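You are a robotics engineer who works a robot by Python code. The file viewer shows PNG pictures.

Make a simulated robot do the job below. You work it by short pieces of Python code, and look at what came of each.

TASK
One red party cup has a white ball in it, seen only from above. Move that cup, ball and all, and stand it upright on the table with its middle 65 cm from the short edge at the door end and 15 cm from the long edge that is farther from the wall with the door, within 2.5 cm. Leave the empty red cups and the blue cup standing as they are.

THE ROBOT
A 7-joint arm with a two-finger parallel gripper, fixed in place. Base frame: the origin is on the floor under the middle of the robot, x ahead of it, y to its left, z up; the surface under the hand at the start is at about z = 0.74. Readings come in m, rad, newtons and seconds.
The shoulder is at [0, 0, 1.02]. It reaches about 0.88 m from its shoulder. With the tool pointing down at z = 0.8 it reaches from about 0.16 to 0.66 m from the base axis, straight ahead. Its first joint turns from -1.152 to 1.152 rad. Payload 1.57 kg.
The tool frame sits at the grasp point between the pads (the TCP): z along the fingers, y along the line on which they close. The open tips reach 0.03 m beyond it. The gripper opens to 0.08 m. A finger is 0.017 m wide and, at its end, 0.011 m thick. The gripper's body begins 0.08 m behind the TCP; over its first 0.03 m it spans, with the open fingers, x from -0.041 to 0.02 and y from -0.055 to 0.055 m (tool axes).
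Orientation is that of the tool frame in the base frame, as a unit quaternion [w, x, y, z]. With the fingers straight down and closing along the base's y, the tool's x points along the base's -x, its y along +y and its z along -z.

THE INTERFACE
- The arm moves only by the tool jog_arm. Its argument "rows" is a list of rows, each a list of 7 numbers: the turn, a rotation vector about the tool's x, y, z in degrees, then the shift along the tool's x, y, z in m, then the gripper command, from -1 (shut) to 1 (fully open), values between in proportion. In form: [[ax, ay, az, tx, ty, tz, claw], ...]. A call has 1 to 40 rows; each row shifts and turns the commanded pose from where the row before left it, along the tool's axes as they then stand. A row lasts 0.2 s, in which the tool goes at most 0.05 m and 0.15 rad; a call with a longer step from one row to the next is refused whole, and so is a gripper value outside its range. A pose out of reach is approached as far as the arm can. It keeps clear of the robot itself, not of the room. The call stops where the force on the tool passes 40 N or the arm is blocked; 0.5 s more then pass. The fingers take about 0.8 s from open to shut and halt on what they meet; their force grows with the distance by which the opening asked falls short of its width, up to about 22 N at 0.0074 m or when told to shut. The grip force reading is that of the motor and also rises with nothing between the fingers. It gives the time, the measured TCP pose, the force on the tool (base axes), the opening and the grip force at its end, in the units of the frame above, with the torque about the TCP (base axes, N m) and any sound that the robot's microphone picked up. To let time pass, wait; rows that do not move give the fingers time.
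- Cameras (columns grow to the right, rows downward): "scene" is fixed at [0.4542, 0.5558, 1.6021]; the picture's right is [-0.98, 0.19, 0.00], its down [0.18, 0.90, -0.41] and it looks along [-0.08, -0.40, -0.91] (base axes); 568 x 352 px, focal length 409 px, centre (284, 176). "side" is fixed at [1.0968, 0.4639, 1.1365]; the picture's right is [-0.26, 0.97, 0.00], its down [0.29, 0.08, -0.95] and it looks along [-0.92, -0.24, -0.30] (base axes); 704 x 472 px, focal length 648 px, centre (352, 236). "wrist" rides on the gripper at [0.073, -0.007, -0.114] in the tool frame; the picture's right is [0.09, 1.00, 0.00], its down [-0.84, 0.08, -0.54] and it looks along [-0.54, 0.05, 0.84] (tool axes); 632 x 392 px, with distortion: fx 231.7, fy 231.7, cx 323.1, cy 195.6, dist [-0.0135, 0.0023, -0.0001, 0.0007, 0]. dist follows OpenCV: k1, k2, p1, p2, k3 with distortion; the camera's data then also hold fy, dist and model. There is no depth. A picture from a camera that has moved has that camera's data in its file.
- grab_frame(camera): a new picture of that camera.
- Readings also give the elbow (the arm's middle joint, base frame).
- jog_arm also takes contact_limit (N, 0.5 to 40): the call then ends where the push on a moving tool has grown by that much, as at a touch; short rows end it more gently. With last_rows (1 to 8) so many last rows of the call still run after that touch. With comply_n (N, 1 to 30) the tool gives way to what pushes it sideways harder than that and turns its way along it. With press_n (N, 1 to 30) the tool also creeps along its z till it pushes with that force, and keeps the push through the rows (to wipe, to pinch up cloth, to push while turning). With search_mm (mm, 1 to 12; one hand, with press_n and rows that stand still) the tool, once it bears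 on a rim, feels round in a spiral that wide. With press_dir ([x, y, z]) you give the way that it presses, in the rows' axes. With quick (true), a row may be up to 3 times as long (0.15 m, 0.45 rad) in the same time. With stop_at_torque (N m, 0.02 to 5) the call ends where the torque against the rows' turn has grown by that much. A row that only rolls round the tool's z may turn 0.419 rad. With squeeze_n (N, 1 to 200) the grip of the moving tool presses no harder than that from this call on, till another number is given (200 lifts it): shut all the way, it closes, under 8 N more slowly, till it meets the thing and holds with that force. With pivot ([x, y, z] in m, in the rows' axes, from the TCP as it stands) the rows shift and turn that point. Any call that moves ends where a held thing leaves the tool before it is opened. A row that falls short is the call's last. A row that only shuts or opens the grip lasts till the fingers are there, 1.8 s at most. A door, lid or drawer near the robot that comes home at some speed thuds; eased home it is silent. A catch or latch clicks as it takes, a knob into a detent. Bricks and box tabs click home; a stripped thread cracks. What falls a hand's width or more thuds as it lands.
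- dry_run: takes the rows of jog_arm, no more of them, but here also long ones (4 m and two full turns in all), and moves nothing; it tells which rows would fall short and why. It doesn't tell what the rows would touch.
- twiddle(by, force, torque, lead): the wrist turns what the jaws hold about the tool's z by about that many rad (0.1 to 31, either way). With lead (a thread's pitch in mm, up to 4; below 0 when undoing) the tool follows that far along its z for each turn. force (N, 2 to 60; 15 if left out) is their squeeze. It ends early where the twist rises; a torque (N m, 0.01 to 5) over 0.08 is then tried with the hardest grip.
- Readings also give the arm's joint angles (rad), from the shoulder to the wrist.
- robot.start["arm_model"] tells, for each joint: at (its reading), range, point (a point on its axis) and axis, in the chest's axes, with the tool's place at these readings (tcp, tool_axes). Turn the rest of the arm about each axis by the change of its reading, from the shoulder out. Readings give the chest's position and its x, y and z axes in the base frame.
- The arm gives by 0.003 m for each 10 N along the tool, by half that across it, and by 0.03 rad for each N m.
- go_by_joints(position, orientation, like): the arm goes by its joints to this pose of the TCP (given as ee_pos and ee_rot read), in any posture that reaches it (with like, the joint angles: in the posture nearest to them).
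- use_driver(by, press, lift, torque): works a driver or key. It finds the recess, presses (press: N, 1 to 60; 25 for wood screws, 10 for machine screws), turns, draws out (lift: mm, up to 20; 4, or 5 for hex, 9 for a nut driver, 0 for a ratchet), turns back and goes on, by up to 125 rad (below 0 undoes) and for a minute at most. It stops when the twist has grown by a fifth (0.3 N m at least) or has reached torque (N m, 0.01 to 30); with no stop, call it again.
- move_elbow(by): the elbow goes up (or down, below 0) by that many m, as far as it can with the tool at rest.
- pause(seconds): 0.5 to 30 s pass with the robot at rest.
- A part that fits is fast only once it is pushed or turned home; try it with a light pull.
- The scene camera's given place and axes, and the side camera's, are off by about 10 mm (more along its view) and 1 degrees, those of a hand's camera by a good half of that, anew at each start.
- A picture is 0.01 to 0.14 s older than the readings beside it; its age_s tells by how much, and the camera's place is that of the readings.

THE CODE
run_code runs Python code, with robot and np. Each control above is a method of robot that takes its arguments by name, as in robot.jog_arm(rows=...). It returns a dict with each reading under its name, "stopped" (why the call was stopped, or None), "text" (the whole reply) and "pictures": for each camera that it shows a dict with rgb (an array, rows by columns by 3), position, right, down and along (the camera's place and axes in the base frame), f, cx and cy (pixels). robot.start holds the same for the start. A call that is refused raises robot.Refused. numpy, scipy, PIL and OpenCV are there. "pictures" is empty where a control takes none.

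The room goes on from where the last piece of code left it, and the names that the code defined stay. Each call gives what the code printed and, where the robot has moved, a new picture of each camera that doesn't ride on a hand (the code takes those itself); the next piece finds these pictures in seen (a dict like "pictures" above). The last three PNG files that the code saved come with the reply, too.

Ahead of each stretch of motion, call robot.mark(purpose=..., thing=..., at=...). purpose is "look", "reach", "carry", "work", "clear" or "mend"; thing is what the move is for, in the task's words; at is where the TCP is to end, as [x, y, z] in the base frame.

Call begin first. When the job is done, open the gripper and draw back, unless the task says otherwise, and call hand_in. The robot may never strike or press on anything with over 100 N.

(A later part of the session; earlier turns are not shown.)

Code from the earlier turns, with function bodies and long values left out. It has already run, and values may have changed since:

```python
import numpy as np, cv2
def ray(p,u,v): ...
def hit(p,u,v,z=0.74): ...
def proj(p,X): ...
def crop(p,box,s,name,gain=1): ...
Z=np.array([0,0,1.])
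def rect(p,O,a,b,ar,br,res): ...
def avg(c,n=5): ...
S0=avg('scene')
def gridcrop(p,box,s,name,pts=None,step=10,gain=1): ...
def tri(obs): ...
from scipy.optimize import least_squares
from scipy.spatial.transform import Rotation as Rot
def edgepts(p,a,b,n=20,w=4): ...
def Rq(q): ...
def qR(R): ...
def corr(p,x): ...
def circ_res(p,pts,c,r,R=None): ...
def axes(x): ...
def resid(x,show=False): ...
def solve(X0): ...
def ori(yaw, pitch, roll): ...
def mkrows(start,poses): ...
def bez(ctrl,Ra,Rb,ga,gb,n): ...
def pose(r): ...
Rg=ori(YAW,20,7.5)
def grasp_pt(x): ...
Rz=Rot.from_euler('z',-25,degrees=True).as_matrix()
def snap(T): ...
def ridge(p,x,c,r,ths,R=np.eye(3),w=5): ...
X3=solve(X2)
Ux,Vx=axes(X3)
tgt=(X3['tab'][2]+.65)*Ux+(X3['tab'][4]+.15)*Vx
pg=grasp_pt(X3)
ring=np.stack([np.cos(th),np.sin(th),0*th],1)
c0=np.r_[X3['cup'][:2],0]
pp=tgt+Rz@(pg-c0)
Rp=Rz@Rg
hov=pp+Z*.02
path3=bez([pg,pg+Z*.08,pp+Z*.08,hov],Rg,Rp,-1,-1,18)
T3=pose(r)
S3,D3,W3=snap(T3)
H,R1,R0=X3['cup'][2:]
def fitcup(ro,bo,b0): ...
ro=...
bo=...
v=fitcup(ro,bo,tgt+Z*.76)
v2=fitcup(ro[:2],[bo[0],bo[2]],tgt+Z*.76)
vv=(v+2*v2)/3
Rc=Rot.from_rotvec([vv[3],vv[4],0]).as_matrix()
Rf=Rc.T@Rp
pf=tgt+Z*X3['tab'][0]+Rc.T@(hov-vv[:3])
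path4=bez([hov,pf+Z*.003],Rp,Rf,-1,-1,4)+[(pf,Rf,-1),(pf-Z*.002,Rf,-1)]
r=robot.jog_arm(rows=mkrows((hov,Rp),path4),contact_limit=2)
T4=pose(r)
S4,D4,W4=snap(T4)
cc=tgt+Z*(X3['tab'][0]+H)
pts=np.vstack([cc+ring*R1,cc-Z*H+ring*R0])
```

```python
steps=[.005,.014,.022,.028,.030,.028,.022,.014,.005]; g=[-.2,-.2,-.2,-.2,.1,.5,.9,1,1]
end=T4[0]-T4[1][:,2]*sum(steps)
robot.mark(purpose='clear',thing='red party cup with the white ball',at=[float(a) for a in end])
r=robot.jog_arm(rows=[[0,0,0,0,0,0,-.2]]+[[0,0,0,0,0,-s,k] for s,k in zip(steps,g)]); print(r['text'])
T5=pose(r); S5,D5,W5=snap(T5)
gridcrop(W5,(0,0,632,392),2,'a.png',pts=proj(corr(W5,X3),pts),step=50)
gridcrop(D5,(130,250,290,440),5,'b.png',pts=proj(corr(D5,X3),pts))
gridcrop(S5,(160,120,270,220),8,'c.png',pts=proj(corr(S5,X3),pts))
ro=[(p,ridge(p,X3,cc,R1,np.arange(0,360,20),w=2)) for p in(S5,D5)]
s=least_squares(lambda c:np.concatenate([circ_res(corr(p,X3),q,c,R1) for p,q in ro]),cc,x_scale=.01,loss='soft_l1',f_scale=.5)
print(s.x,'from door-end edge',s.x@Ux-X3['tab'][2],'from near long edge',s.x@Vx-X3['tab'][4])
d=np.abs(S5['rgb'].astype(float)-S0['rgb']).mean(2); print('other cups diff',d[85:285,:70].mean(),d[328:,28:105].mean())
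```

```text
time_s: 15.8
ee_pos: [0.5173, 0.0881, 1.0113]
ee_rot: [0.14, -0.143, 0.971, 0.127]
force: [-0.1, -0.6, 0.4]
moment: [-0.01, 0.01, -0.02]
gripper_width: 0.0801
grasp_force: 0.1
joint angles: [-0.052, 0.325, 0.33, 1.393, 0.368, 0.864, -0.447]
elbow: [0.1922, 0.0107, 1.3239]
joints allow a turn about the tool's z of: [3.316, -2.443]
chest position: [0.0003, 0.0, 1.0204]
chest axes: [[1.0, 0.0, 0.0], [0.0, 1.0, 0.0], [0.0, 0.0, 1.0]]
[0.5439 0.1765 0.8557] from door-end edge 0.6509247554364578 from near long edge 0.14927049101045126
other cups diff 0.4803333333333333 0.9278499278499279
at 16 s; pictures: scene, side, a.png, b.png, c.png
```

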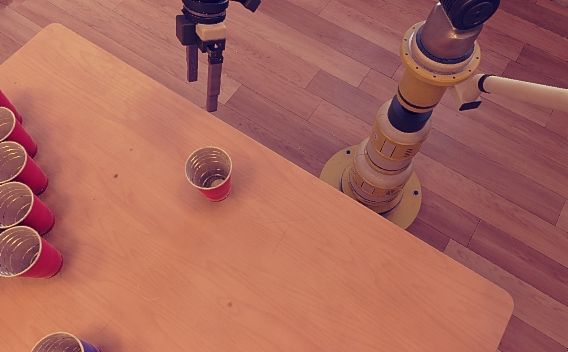

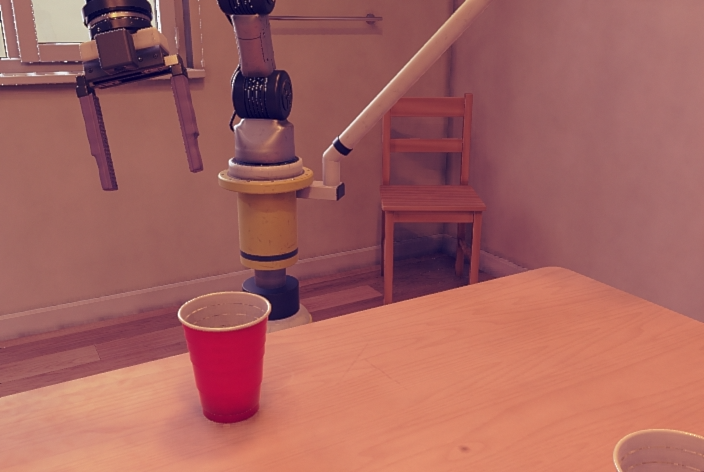

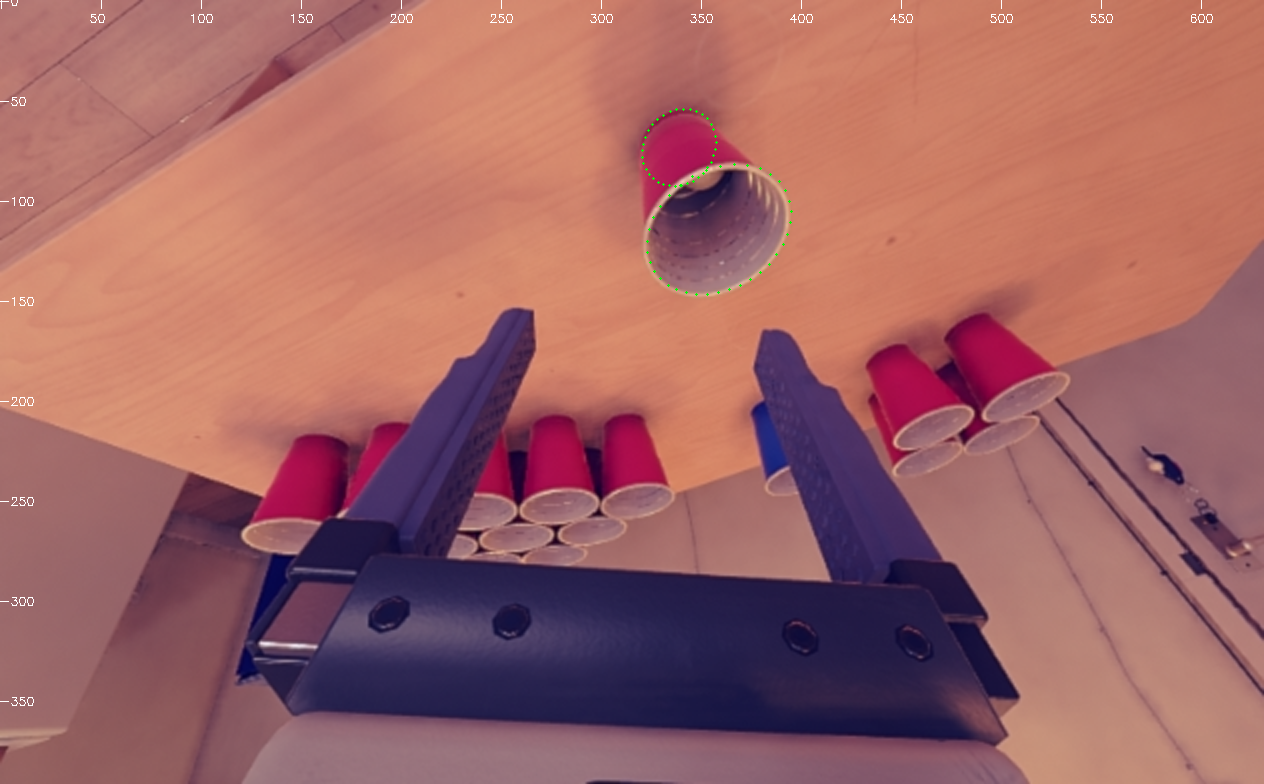

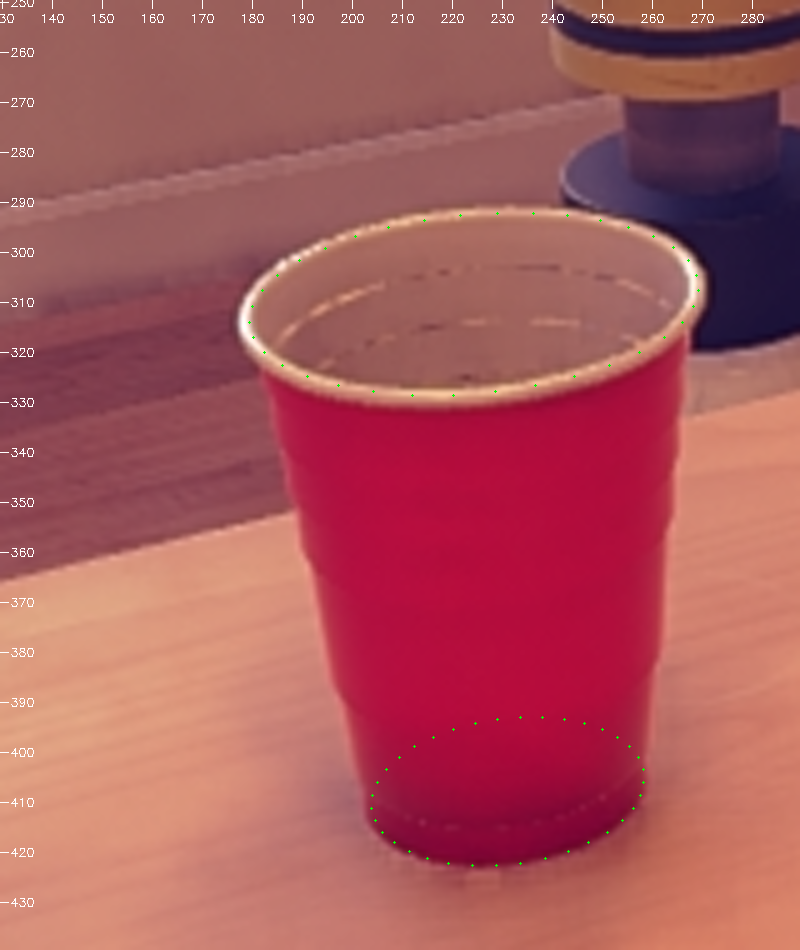

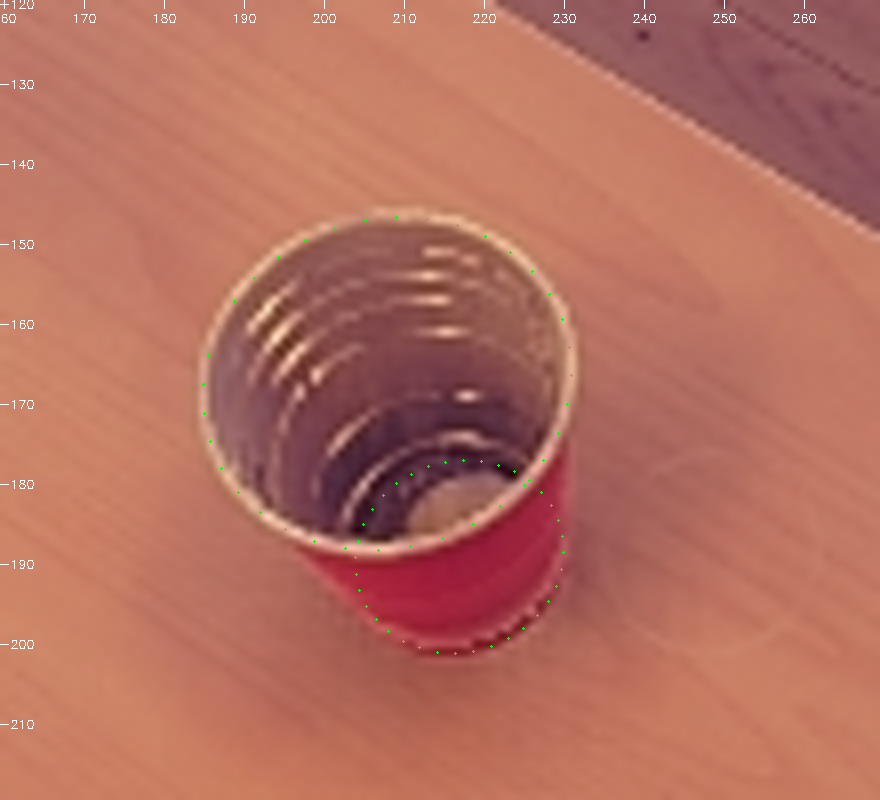

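Request:
hand_in()

```text
Handed in.
```

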